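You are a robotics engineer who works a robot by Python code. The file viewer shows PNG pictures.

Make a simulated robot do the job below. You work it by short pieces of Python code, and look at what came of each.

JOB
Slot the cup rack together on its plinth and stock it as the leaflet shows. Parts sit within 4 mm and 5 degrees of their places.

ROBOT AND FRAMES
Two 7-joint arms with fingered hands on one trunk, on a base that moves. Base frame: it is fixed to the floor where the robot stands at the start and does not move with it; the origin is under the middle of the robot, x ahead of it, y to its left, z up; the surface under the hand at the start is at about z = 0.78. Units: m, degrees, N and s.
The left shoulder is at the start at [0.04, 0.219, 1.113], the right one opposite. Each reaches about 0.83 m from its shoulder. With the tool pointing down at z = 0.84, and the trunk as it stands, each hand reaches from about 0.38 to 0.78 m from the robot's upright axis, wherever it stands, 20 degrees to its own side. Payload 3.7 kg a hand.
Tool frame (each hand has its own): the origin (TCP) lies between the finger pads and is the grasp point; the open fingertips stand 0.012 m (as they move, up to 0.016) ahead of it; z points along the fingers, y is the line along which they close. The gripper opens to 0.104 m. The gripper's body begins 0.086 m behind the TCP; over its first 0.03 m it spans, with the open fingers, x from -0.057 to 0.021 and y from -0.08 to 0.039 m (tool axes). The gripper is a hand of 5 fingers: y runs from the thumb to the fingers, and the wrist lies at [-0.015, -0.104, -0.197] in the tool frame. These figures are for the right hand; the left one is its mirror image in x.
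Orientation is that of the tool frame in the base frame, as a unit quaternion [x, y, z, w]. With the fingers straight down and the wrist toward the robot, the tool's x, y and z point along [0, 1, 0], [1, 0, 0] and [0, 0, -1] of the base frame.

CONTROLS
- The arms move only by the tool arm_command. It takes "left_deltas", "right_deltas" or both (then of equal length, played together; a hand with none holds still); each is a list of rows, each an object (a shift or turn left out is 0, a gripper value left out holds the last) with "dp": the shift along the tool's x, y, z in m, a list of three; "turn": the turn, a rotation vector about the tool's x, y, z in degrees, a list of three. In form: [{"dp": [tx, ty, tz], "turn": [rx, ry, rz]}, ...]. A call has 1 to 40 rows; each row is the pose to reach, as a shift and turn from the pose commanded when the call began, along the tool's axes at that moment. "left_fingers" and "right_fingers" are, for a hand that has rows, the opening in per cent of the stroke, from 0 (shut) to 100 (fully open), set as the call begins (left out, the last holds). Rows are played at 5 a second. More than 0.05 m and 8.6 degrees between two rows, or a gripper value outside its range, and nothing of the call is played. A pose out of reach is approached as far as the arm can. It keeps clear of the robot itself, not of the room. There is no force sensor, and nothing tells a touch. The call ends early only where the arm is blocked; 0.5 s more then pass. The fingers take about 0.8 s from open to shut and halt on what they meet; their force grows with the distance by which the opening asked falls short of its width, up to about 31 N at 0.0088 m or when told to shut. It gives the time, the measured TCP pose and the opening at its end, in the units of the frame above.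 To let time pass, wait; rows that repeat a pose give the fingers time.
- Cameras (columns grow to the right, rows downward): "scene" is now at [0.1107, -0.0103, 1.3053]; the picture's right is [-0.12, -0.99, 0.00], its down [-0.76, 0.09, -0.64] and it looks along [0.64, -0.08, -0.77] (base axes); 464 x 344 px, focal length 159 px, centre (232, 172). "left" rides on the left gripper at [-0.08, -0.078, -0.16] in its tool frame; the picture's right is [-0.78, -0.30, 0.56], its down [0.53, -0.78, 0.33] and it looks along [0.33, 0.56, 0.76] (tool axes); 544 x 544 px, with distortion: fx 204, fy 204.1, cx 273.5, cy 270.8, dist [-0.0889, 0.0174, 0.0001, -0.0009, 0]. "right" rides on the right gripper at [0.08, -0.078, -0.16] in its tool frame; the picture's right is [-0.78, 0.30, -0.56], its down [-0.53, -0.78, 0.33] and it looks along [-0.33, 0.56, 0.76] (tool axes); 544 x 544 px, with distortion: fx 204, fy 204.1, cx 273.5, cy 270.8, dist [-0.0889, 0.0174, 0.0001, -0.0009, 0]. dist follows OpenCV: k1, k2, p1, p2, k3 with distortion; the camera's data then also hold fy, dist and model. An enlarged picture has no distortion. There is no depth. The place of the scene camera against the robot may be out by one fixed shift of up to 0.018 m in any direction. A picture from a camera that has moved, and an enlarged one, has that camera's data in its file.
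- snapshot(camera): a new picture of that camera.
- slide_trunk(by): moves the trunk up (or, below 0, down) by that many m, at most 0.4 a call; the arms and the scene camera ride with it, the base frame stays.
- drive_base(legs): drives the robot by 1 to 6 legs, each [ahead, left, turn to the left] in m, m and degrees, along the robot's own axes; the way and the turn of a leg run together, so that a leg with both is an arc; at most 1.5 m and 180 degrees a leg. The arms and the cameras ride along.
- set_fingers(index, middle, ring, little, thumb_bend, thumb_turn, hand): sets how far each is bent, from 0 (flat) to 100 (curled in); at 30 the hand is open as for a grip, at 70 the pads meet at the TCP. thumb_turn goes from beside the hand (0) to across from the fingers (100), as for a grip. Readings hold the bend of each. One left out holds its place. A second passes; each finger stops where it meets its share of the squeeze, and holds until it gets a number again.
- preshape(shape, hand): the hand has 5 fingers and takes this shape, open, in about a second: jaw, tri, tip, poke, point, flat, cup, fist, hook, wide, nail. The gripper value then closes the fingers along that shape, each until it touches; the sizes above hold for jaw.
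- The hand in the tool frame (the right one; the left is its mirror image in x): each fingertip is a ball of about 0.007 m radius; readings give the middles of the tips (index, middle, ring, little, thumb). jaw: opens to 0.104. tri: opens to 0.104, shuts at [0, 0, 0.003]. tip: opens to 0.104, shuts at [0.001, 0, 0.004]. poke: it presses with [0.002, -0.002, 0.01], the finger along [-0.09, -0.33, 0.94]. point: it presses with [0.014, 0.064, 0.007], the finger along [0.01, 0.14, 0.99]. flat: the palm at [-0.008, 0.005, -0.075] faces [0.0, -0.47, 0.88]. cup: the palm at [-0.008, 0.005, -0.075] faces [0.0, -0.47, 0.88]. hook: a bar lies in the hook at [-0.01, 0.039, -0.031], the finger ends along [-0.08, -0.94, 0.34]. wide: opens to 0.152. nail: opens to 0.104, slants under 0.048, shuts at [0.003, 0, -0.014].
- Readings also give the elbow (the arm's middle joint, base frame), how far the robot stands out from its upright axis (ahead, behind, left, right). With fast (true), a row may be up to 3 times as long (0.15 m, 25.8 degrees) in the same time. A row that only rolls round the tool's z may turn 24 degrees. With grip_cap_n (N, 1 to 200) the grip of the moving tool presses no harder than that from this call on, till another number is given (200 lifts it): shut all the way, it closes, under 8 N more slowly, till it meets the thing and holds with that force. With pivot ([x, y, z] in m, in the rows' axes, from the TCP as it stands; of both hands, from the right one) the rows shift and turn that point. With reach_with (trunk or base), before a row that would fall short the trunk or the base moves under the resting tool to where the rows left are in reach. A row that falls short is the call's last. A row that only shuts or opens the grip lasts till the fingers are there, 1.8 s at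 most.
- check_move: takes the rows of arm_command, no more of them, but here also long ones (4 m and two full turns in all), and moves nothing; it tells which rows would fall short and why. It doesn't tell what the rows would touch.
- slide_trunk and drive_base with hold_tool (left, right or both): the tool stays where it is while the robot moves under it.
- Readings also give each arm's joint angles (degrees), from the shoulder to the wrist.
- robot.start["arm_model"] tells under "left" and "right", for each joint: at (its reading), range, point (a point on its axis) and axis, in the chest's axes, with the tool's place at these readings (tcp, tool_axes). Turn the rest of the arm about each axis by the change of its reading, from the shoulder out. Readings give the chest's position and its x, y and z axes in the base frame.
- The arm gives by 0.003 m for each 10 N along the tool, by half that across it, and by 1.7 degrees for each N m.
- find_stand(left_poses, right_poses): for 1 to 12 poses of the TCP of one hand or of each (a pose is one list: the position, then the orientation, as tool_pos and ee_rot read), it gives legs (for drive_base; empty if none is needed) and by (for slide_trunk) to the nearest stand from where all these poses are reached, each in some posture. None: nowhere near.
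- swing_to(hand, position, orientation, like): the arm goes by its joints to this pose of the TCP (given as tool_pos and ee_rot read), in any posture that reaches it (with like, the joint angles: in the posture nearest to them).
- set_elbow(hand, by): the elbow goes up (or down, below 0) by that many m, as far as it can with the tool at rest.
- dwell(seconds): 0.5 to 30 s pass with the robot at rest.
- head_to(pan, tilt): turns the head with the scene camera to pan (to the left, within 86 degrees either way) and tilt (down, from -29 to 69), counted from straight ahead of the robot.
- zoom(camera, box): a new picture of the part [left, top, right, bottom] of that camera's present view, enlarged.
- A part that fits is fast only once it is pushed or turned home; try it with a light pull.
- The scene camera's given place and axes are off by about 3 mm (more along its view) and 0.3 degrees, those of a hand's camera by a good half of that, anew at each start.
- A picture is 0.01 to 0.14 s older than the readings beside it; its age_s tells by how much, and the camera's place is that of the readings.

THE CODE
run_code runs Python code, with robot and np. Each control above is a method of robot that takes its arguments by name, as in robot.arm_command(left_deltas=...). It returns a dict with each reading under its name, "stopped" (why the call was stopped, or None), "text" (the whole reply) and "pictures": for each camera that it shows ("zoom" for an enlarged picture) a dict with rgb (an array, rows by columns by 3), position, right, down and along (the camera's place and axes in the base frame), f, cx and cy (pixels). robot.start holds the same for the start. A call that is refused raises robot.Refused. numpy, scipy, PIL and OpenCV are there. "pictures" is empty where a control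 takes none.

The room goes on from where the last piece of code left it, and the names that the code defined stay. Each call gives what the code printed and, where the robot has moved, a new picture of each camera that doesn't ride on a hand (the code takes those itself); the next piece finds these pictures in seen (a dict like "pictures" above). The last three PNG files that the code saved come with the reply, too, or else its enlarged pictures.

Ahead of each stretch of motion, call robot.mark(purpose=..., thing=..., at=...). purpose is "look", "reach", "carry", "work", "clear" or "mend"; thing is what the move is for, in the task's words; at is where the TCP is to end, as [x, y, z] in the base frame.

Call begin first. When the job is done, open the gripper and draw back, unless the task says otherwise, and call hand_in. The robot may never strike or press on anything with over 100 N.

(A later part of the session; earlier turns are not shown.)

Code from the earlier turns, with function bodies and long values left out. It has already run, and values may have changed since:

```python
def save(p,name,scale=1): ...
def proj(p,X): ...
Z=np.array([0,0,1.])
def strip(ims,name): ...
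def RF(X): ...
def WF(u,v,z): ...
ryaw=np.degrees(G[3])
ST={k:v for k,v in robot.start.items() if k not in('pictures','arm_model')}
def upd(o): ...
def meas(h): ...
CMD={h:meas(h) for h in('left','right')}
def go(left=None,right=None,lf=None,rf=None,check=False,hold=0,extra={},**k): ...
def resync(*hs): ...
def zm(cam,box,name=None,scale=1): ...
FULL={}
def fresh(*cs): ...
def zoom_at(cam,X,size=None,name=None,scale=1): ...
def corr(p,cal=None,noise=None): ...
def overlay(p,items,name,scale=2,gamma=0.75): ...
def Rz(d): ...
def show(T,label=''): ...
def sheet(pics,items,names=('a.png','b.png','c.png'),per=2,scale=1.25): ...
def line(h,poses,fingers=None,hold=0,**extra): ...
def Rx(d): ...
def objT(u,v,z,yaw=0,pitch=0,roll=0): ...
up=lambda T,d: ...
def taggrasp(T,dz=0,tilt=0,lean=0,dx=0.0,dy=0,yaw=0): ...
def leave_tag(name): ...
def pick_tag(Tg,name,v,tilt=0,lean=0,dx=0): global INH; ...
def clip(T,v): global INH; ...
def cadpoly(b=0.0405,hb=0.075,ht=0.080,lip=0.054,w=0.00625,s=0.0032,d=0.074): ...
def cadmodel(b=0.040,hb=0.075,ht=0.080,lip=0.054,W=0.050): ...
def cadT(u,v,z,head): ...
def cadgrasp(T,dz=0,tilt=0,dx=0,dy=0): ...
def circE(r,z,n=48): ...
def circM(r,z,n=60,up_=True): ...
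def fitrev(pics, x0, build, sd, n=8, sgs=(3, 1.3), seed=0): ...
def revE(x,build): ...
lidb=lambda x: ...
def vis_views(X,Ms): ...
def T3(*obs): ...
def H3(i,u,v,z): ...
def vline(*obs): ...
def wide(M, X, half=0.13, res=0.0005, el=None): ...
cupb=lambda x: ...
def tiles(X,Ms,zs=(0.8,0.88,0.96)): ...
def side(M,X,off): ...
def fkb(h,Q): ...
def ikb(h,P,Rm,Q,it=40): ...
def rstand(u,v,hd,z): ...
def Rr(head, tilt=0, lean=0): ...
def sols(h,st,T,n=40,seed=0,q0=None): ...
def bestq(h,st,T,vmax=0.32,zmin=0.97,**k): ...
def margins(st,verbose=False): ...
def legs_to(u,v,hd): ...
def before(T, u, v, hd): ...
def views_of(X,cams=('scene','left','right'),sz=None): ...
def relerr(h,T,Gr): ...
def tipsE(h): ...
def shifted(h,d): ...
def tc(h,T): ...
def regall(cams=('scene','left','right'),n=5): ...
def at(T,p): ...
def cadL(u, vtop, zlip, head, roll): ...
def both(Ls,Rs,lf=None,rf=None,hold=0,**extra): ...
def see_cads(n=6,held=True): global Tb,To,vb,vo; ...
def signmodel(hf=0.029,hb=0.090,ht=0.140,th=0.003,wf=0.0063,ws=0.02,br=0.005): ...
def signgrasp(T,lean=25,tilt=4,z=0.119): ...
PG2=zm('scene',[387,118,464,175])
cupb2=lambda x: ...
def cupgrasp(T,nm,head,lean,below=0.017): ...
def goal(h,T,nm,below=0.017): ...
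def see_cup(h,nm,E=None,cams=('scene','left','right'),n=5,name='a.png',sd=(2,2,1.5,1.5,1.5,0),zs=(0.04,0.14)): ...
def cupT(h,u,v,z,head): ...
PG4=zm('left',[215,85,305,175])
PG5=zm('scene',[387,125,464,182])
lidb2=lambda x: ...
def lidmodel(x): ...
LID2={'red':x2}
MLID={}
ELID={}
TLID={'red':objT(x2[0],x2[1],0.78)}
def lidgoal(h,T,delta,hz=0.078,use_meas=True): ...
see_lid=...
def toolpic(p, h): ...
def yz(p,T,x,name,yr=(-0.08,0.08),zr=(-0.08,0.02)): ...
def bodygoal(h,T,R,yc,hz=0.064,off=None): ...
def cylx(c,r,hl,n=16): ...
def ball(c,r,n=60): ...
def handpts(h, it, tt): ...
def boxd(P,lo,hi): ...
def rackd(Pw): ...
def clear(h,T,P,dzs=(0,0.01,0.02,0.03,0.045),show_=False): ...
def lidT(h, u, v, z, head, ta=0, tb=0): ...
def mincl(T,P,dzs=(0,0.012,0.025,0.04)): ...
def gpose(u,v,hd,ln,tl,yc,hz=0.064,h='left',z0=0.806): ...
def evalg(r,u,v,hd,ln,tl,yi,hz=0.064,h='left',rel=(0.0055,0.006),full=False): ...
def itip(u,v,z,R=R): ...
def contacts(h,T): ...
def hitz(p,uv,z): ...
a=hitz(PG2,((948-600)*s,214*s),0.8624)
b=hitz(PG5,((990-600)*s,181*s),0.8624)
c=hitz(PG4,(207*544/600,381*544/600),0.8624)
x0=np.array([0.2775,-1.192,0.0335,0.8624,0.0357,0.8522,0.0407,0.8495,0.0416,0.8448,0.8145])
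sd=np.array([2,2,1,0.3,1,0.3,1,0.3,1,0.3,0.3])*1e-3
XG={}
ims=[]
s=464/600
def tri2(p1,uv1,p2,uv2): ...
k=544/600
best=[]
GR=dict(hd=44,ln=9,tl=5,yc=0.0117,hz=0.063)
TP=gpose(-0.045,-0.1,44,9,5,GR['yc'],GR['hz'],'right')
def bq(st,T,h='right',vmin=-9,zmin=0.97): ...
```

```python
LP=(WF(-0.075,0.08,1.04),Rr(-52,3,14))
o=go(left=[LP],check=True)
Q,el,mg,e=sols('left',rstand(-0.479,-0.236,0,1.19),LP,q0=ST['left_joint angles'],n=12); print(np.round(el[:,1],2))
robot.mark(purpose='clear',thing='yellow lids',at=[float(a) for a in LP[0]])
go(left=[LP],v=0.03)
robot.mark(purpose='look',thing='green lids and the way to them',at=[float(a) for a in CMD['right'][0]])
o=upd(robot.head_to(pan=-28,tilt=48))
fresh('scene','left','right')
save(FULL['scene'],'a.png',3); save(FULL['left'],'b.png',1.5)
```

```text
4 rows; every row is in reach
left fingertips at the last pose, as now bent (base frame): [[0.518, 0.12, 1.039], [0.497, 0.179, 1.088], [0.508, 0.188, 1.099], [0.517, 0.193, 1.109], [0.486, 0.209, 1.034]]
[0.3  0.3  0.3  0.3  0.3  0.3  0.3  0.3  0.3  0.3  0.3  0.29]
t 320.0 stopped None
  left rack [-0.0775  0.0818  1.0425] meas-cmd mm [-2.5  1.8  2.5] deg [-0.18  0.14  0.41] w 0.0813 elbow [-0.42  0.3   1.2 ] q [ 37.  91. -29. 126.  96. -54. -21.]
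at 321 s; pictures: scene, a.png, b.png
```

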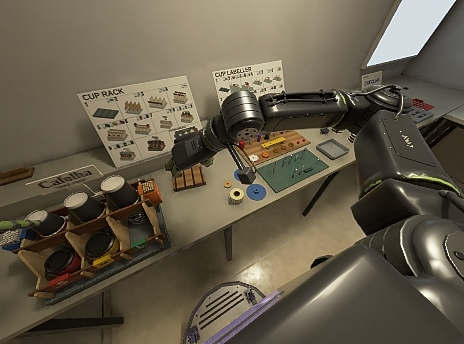

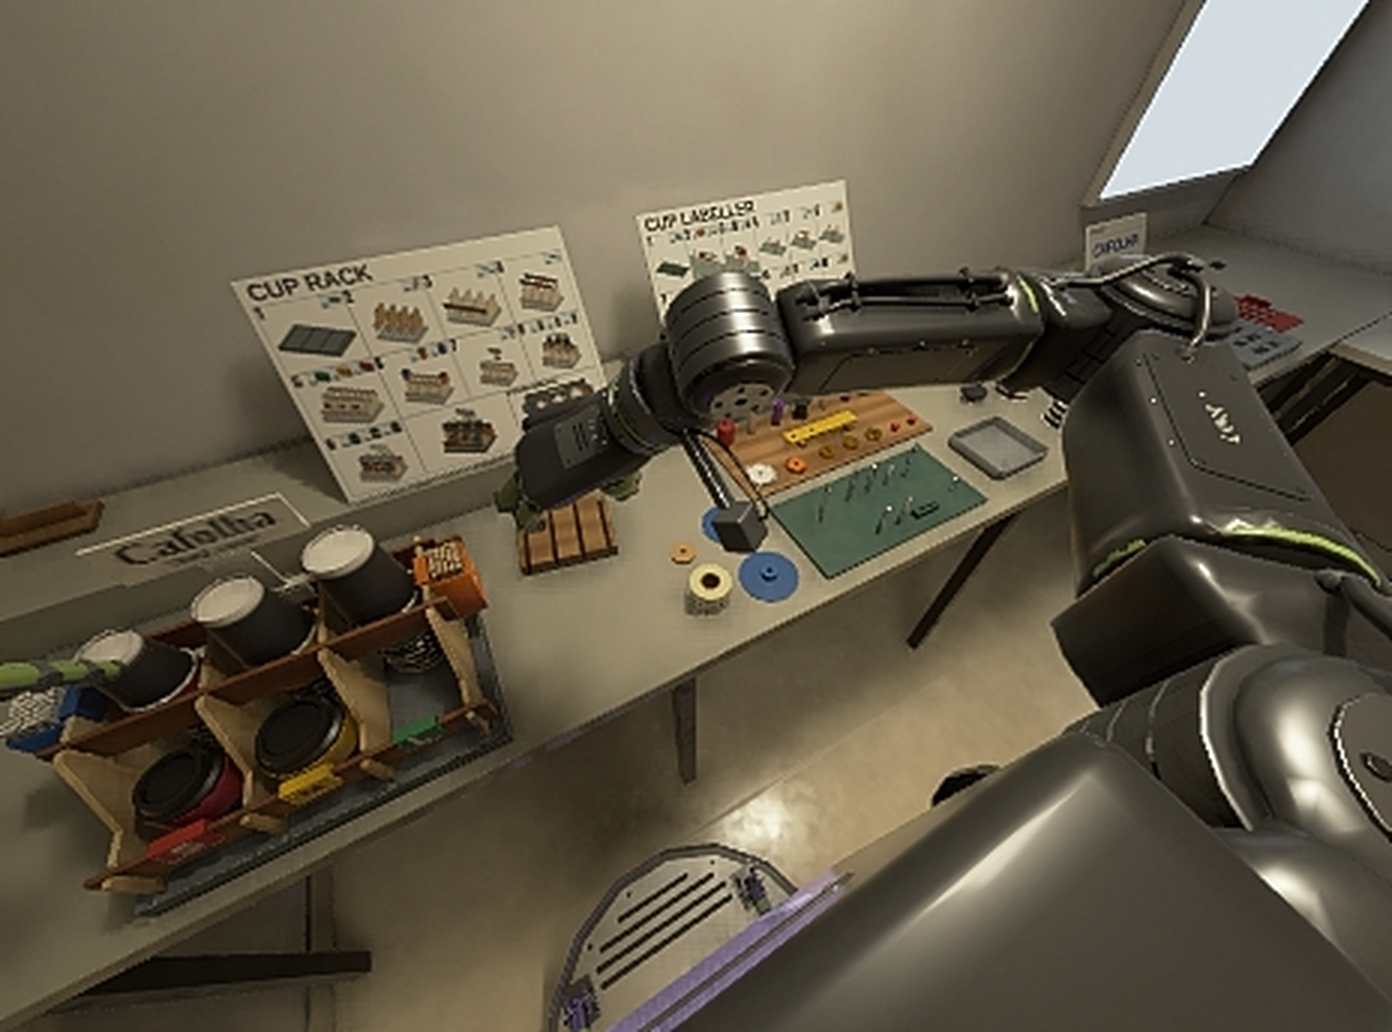

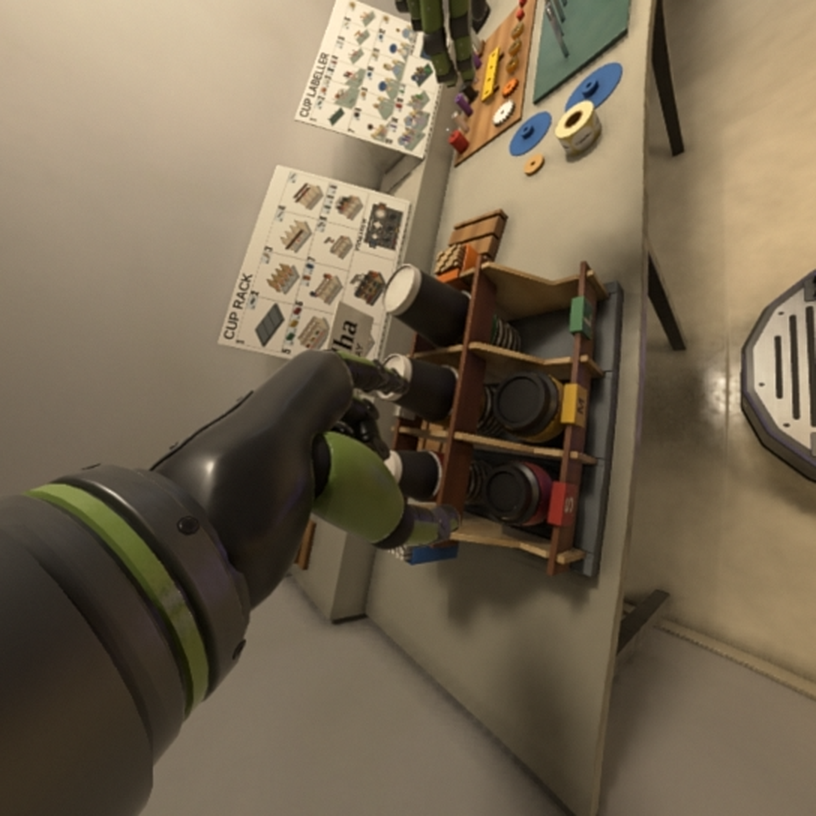

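```python
p=zm('scene',[285,230,365,290]); save(p,'a.png',2)
for z in(0,0.1,0.2,0.3,0.5,0.8,1.0): print(z,np.round(RF(hitz(FULL['scene'],(965/3,785/3),z)),3))
print('legs',RF(hitz(FULL['scene'],(688/3,783/3),0)),RF(hitz(FULL['scene'],(914/3,647/3),0)),'base front',RF(hitz(FULL['scene'],(690/3,845/3),0.2)))
save(robot.start['pictures']['scene'],'b.png',3)
save(FULL['right'],'c.png',1.5)
```

```text
0 [-0.431 -1.026  0.   ]
0.1 [-0.426 -0.971  0.1  ]
0.2 [-0.422 -0.917  0.2  ]
0.3 [-0.418 -0.862  0.3  ]
0.5 [-0.409 -0.753  0.5  ]
0.8 [-0.396 -0.589  0.8  ]
1.0 [-0.388 -0.48   1.   ]
legs [-0.0932 -0.4     0.    ] [-0.0868 -1.1911  0.    ] base front [-0.2362 -0.3334  0.2   ]
at 321 s; pictures: a.png, b.png, c.png
```

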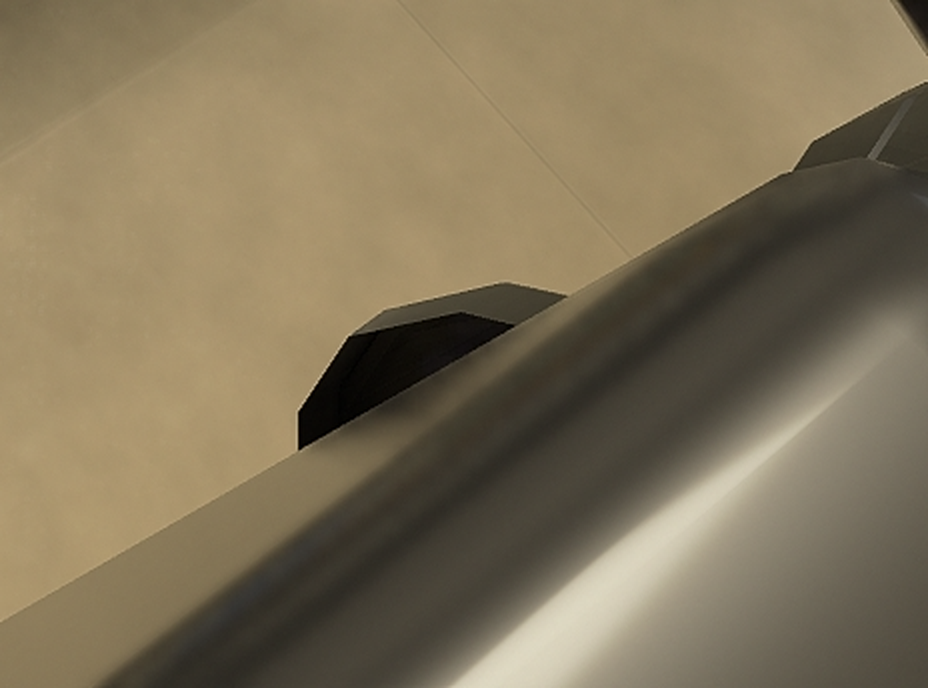

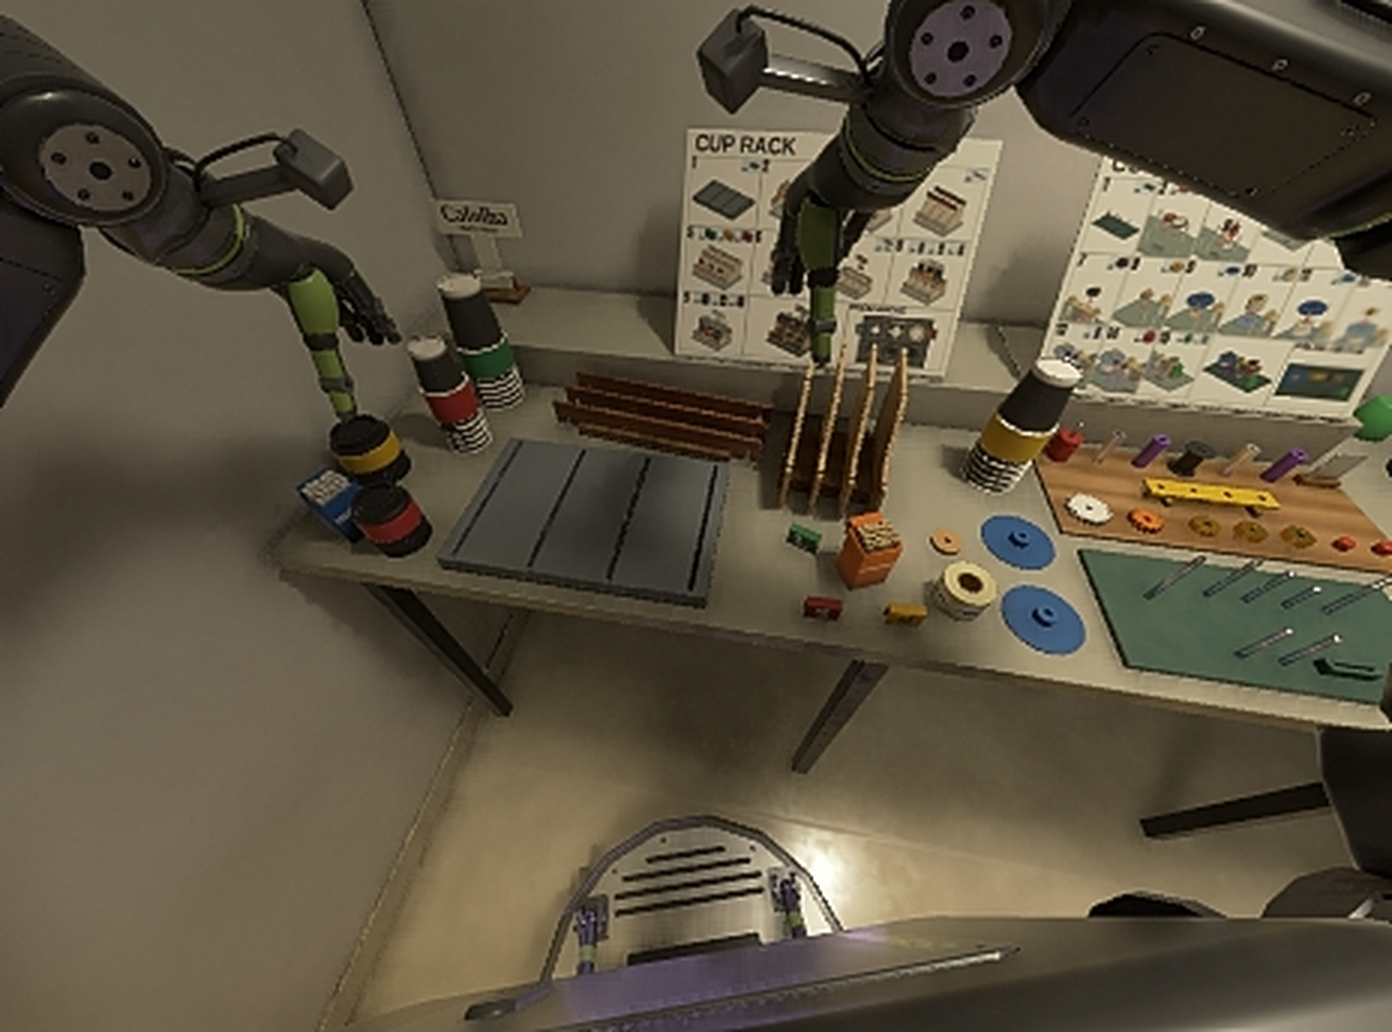

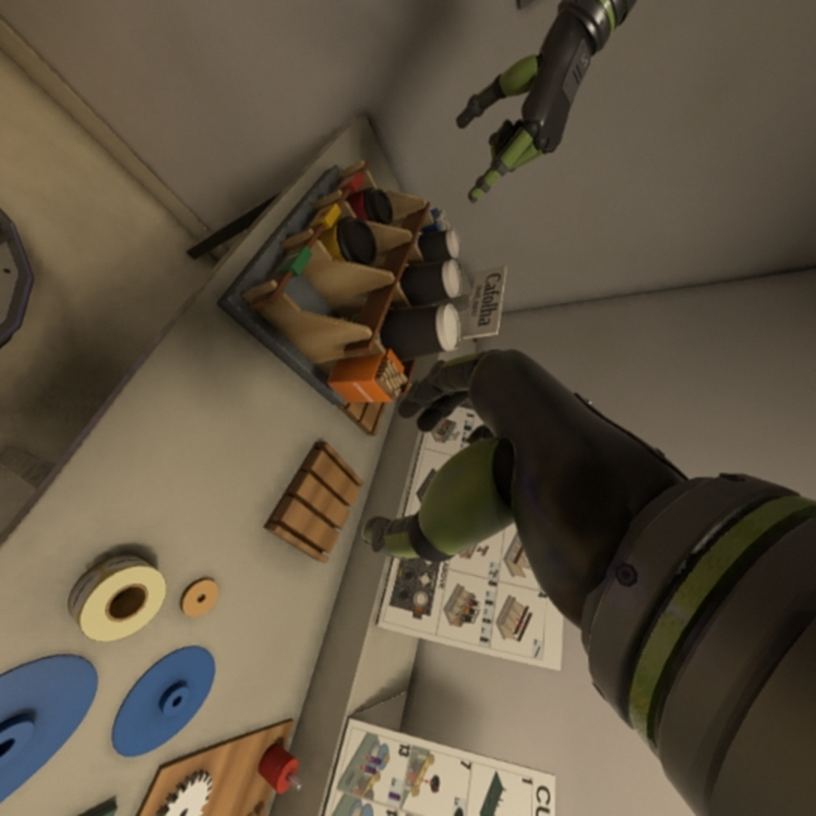

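```python
p=FULL['left']
pts=[(u,v) for u in(-0.4,-0.5,-0.6,-0.7) for v in(-0.6,-0.9,-1.2)]
print([(a,np.round(proj(corr(p),WF(a[0],a[1],0))).tolist()) for a in pts])
STG=(-0.37,-0.88,0)
legs=[legs_to(*STG)]; print(legs)
x,y,h0=ST['robot x, y, heading']; BHOME=(x,y,h0); B0=(np.array([x,y,0]),Rz(h0)); B1=(WF(STG[0],STG[1],0),Rz(ryaw+STG[2]))
robot.mark(purpose='reach',thing='green lids',at=[float(a) for a in gpose(0.2793,-1.192,15,9,5,GR['yc'],GR['hz'],'right',0.78)[0]])
o=upd(robot.drive_base(legs=legs)); print(o['text'][:900])
resync('left','right'); show(meas('left'),'L'); show(meas('right'),'R'); x,y,h=ST['robot x, y, heading']; print(RF(np.array([x,y,0])),h-ryaw)
fresh('scene','left','right'); save(FULL['scene'],'a.png',3); save(FULL['left'],'b.png',1.5)
```

```text
[((-0.4, -0.6), [560.0, 173.0]), ((-0.4, -0.9), [559.0, 107.0]), ((-0.4, -1.2), [563.0, 43.0]), ((-0.5, -0.6), [626.0, 157.0]), ((-0.5, -0.9), [629.0, 78.0]), ((-0.5, -1.2), [641.0, -4.0]), ((-0.6, -0.6), [758.0, 123.0]), ((-0.6, -0.9), [766.0, 16.0]), ((-0.6, -1.2), [795.0, -100.0]), ((-0.7, -0.6), [1103.0, 31.0]), ((-0.7, -0.9), [1104.0, -137.0]), ((-0.7, -1.2), [1154.0, -326.0])]
[[0.10617482743921623, -0.6441604882276485, -0.5306259673119165]]
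t: 325.5
left_tool_pos: [0.4218, -0.4768, 1.0414]
left_ee_rot: [0.974, 0.187, 0.124, 0.003]
left_gripper_width: 0.0847
left_shape: fingers
left_bend: [28.0, 93.0, 95.0, 96.0, 45.0, 98.0]
left_fingertips: [[-0.0074, 0.0627, 0.0023], [0.0088, -0.0036, -0.047], [0.0252, -0.0069, -0.0549], [0.0365, -0.008, -0.0622], [-0.0025, -0.038, 0.0024]]
left_joint angles: [37.2, 91.4, -28.9, 125.5, 95.7, -53.9, -21.1]
left_elbow: [0.1532, -0.1644, 1.1983]
right_tool_pos: [0.3271, -0.8726, 1.0498]
right_ee_rot: [0.206, 0.944, -0.057, 0.25]
right_gripper_width: 0.0648
right_shape: tri
right_bend: [45.0, 45.0, 95.0, 96.0, 45.0, 99.0]
right_fingertips: [[0.0086, 0.0401, 0.0039], [-0.0081, 0.0394, 0.0048], [-0.0252, -0.0076, -0.0549], [-0.0359, -0.0081, -0.0623], [0.0003, -0.0405, 0.0019]]
right_joint angles: [93.3, 53.0, -84.8, 130.5, 71.3, -55.3, -7.5]
right_elbow: [0.0455, -1.175, 1.205]
trunk travel lef
L rack pos mm [  35.1 -565.2 1041.4] yaw,pitch,roll [ 38.93 -13.93 176.91]
R rack pos mm [  59.  -971.4 1049.8] yaw,pitch,roll [ 172.27   29.72 -179.7 ]
[-0.3669 -0.8841  0.    ] -0.0693740326880814
at 326 s; pictures: scene, a.png, b.png
```

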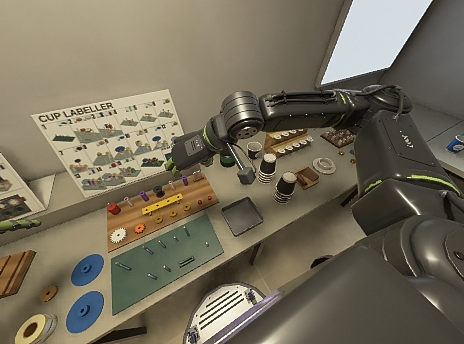

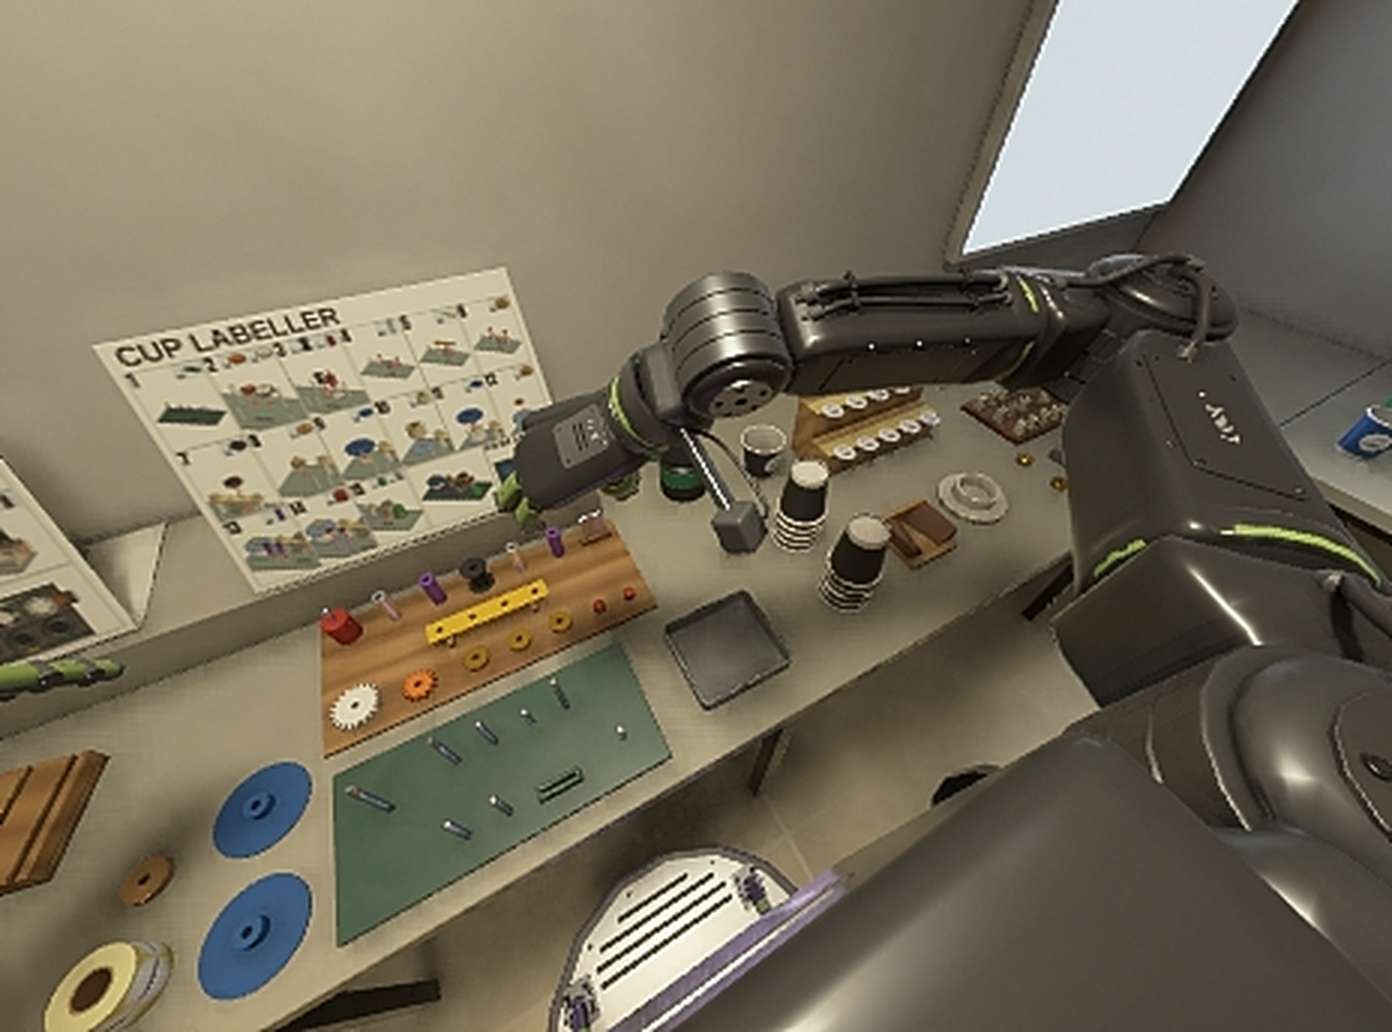

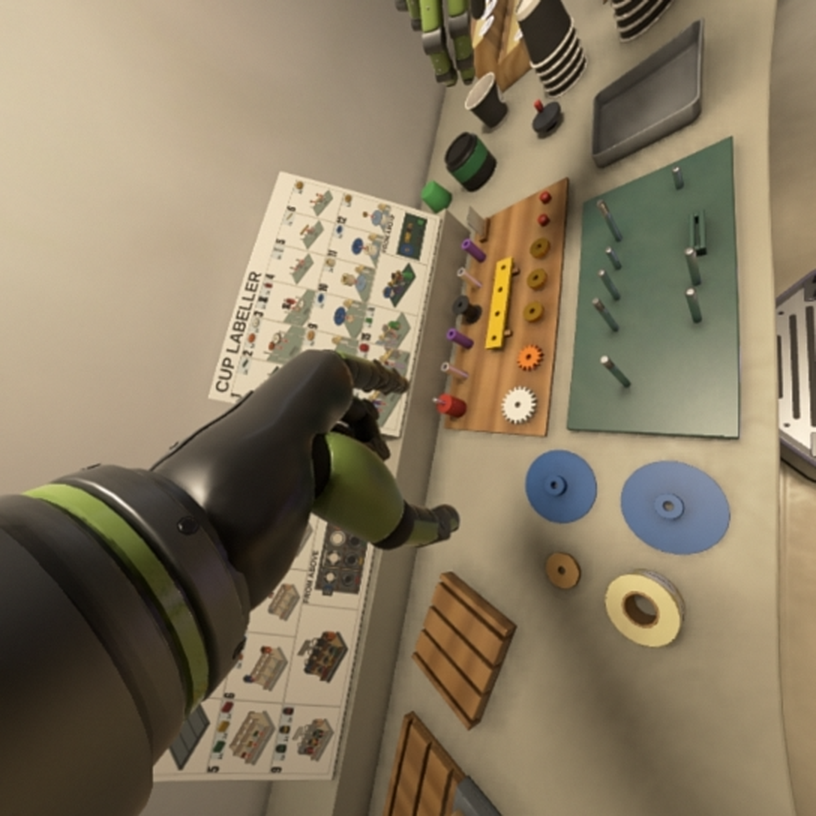

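```python
TG=see_lid('right','green',TLID['green'],free=(0,1),cams=('scene','left'),tips=False,sd=(3,3,0,0,0,0),name='b.png')
GR=dict(hd=44.5,ln=9,tl=4.5,yc=0.0117,hz=0.061)
s=-1; P=handpts('right',[-0.0062*s,0.059+0.0035,0.0005],[0.001*s,-0.0356-0.004,0.003])
print(clear('right',gpose(-0.0455,-0.1,GR['hd'],GR['ln'],GR['tl'],GR['yc'],GR['hz'],'right'),P))
ug,vg=RF(TG[0])[:2]
GP=gpose(ug,vg,15,GR['ln'],GR['tl'],GR['yc'],GR['hz'],'right',0.78)
wps=[(WF(0.19,-1.14,1.0),Rr(40,3,-16)),up(GP,0.062)]
o=go(right=wps,check=True)
```

```text
scores [0.322 0.322 0.322 0.322 0.322]
green exp rack pos mm [  279.3 -1192.    780. ] yaw,pitch,roll [0. 0. 0.]
green fit rack pos mm [  282.  -1191.9   780. ] yaw,pitch,roll [0. 0. 0.]
   top [  282.  -1191.9   862.4]
pip/div 1.0 ttip/div 1.0 dip/div 1.3 itip/div 1.7 curled/div 2.2
12 rows; every row is in reach
right fingertips at the last pose, as now bent (base frame): [[0.505, -1.141, 0.904], [0.503, -1.159, 0.907], [0.452, -1.164, 0.964], [0.45, -1.174, 0.972], [0.424, -1.147, 0.9]]
at 326 s; pictures: scene, b.png
```

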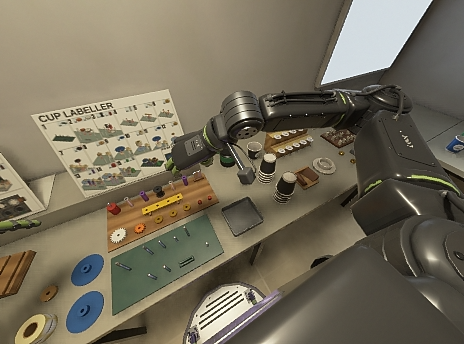

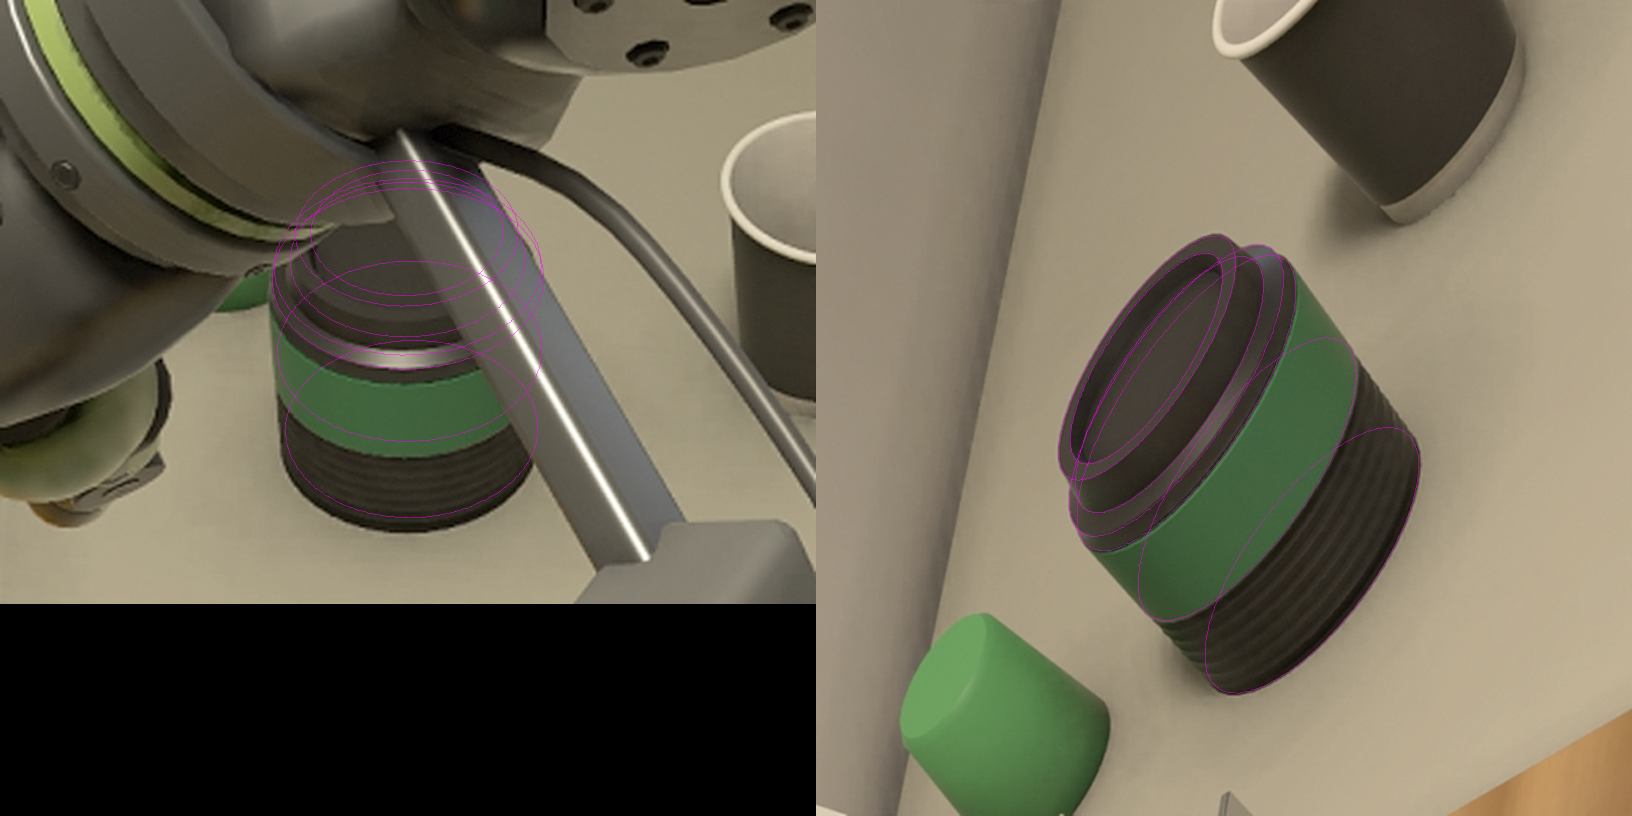

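```python
robot.mark(purpose='reach',thing='green lids',at=[float(a) for a in GP[0]])
o=upd(robot.set_fingers(hand='right',index=23,middle=93,thumb_bend=41,thumb_turn=100))
print(ST['right_bend'],ST['right_fingertips'])
go(right=wps,v=0.04)
print(ST['right_bend'],ST['right_fingertips'])
fresh('scene','left','right')
TG=see_lid('right','green',TG,free=(0,1,2),cams=('right',),sd=(2,2,1,0,0,0),name='a.png')
TG2=see_lid('right','green',TG,free=(0,1,2),cams=('scene','left','right'),sd=(2,2,1,0,0,0),name='b.png')
save(FULL['right'],'c.png',1.5)
```

```text
[24.0, 80.0, 95.0, 96.0, 42.0, 99.0] [[0.0062, 0.0667, -0.0002], [-0.0106, -0.0101, -0.017], [-0.0252, -0.0076, -0.0549], [-0.0359, -0.0081, -0.0623], [0.0006, -0.0461, 0.0037]]
t 330.3 stopped None
  right rack [ 0.2706 -1.1964  0.9046] meas-cmd mm [-0.4  0.6 -0.8] deg [ 0.22 -0.12  0.01] w 0.098 elbow [-0.11 -1.33  1.14] q [ 77.  50. -88.  78.  60. -43.  22.]
[24.0, 93.0, 95.0, 96.0, 47.0, 98.0] [[0.0069, 0.0673, -0.0019], [-0.0088, -0.0131, -0.0449], [-0.0252, -0.0076, -0.0549], [-0.0359, -0.0081, -0.0623], [0.0006, -0.0461, 0.0037]]
scores [0.49  0.187 0.177 0.167 0.149]
green exp rack pos mm [  282.  -1191.9   780. ] yaw,pitch,roll [0. 0. 0.]
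green fit rack pos mm [  276.6 -1188.1   780.9] yaw,pitch,roll [0. 0. 0.]
   top [  276.6 -1188.1   863.3]
scores [0.388 0.388 0.388 0.388 0.388]
green exp rack pos mm [  276.6 -1188.1   780.9] yaw,pitch,roll [0. 0. 0.]
green fit rack pos mm [  276.8 -1188.2   780.2] yaw,pitch,roll [0. 0. 0.]
   top [  276.8 -1188.2   862.6]
at 330 s; pictures: scene, a.png, b.png, c.png
```

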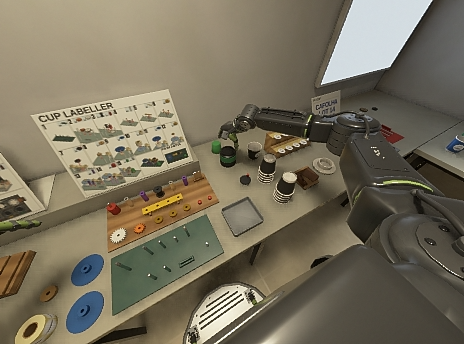

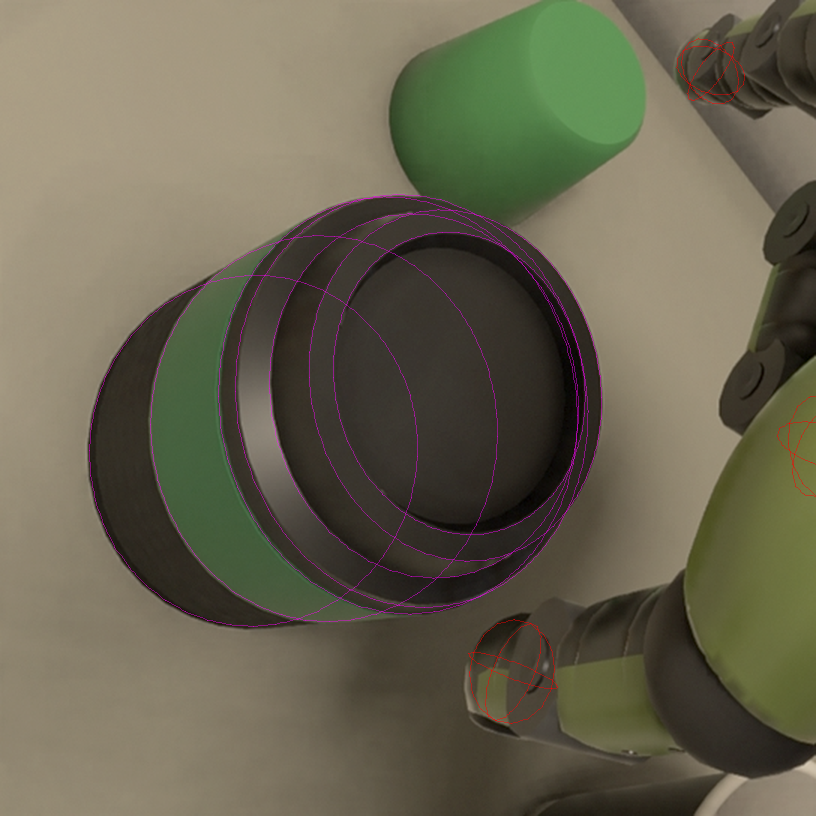

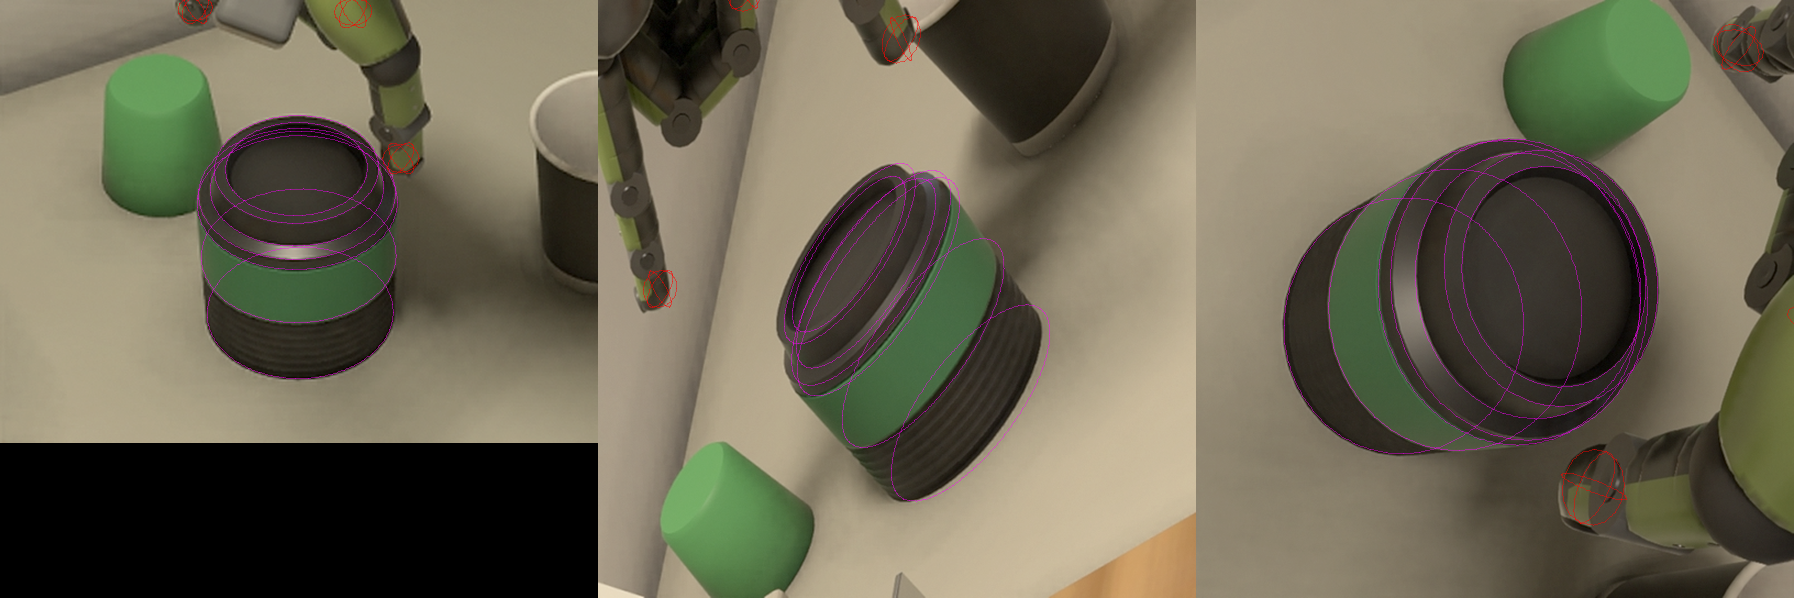

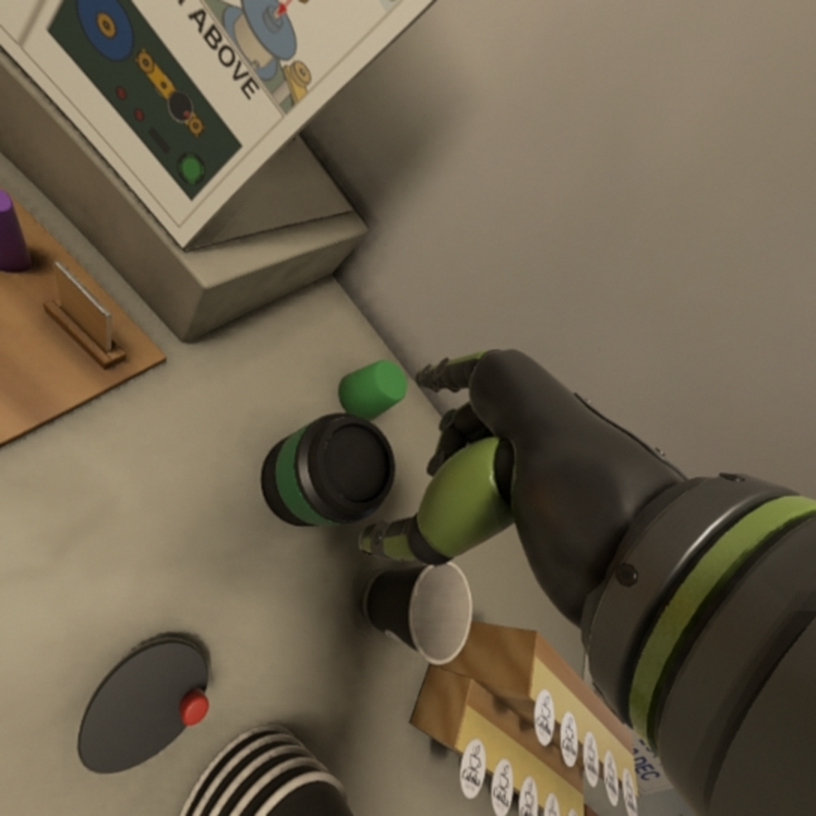

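```python
TG=objT(0.2767,-1.1881,0.78)
R_=Rr(15,GR['tl'],-GR['ln']); GP=(TG[0]+Z*GR['hz']-R_@np.array([0.0034,GR['yc'],0.003])+np.array([0,0,0.0006]),R_)
T0=CMD['right']; d=GP[0]-T0[0]; dxy=d*[1,1,0]
robot.mark(purpose='reach',thing='green lids',at=[float(a) for a in GP[0]])
line('right',[(T0[0]+dxy*a+Z*d[2]*b,R_) for a,b in[(0.5,0.15),(0.9,0.42),(1,0.7),(1,0.92),(1,1)]])
contacts('right',TG)
o=upd(robot.set_fingers(hand='right',index=30,thumb_bend=55)); print(ST['right_bend'],ST['right_fingertips'][0],ST['right_fingertips'][4])
fresh('scene','left','right')
TG1=see_lid('right','green',TG,free=(0,1,2,3,4),cams=('right',),sd=(1,1,1,1,1,0),name='a.png'); contacts('right',TG1)
ps=[zoom_at('scene',TG[0]+Z*0.06,40),zoom_at('left',TG[0]+Z*0.06,60)]; sheet(ps,[tipsE('right')],names=('b.png',),scale=1.5)
```

```text
t 331.8 stopped None
  right rack [ 0.2649 -1.1911  0.844 ] meas-cmd mm [-1.   2.9 -0.2] deg [ 0.21 -0.12  0.09] w 0.0981 elbow [-0.11 -1.32  1.11] q [ 70.  48. -88.  75.  54. -37.  26.]
centre in tool [-0.1 12.1  1. ] tips in lid frame [array([51.1, 21.3, 70.2]), array([-55.9, -14.8,  56.6])]
[22.0, 93.0, 95.0, 96.0, 57.0, 100.0] [0.0073, 0.0703, -0.0016] [0.0016, -0.0238, 0.0025]
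scores [0.152 0.106 0.104 0.102 0.093]
green exp rack pos mm [  276.7 -1188.1   780. ] yaw,pitch,roll [0. 0. 0.]
green fit rack pos mm [  288.2 -1185.1   776.8] yaw,pitch,roll [-0.06 -6.32  1.98]
   top [  279.1 -1187.9   858.6]
centre in tool [ 0.5 16.5  4.8] tips in lid frame [array([50.1, 21.5, 67.3]), array([-39.2,  -9. ,  67.5])]
at 333 s; pictures: scene, a.png, b.png
```

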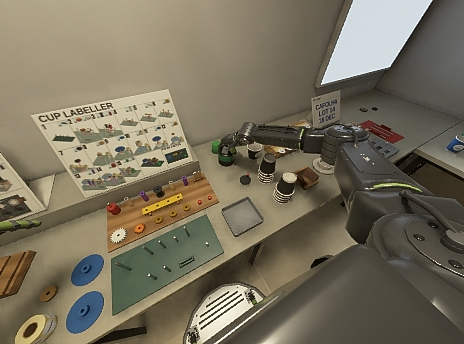

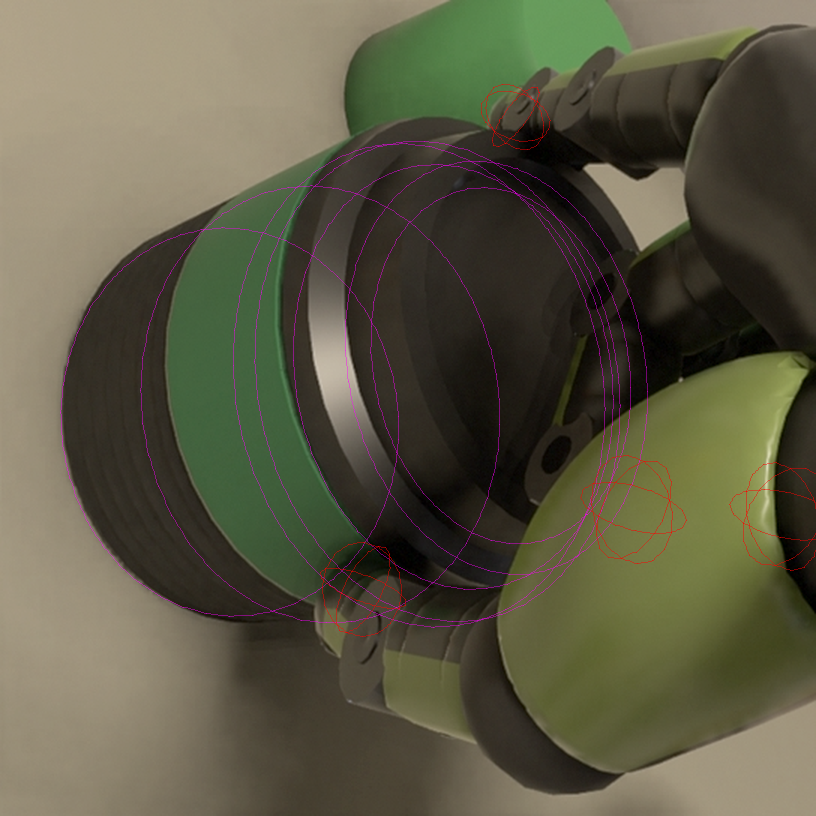

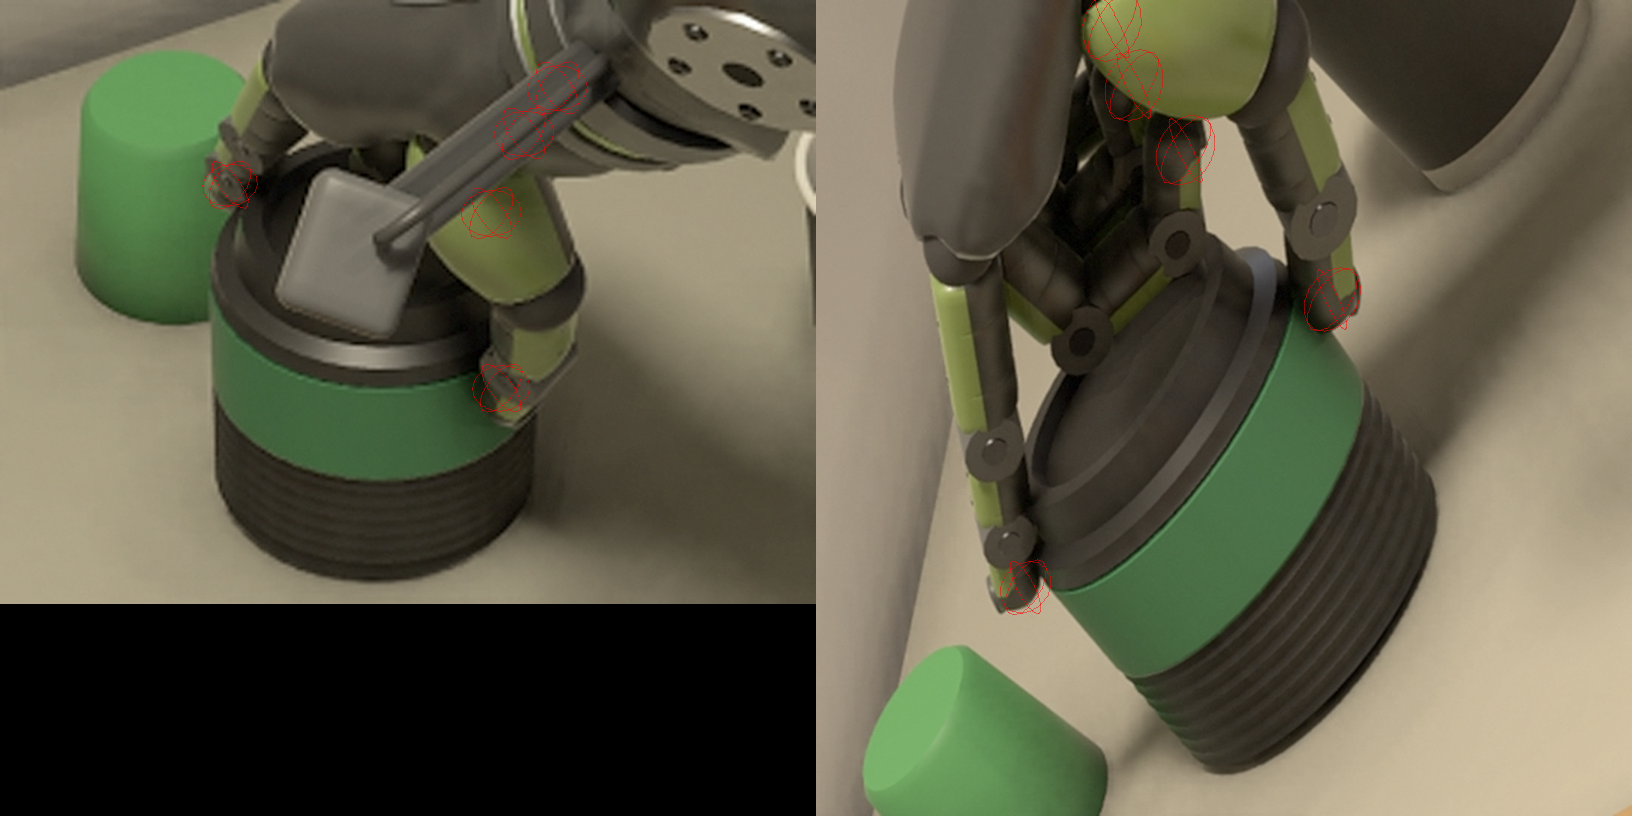

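```python
o=robot.snapshot(camera='right'); print({k:o[k] for k in o if k.startswith('right_') or k=='t'})
if 'right_bend' in o: upd(o)
fresh('scene','left','right')
hdv=Rr(15,0,0)[:,1]
TG1=see_lid('right','green',(TG[0]+hdv*0.0105,TG[1]),free=(0,1,2,3,4),cams=('right','scene'),sd=(1.5,1.5,0.5,1,1,0),name='a.png',n=8); contacts('right',TG1)
X=meas('right')[0]+meas('right')[1]@np.array(ST['right_fingertips'][0])
ps=[zoom_at('left',X,30),zoom_at('right',X,70)]; sheet(ps,[],names=('b.png',),scale=1.5)
```

```text
{}
scores [0.307 0.307 0.307 0.307 0.307 0.307 0.305 0.222]
green exp rack pos mm [  286.8 -1185.4   780. ] yaw,pitch,roll [0. 0. 0.]
green fit rack pos mm [  285.8 -1182.6   779.1] yaw,pitch,roll [0.04 1.09 3.78]
   top [  287.4 -1188.    861.3]
centre in tool [-0.9 22.5  2.8] tips in lid frame [array([43.3, 21.2, 70.4]), array([-45.2,  -9.8,  60. ])]
at 333 s; pictures: a.png, b.png
```

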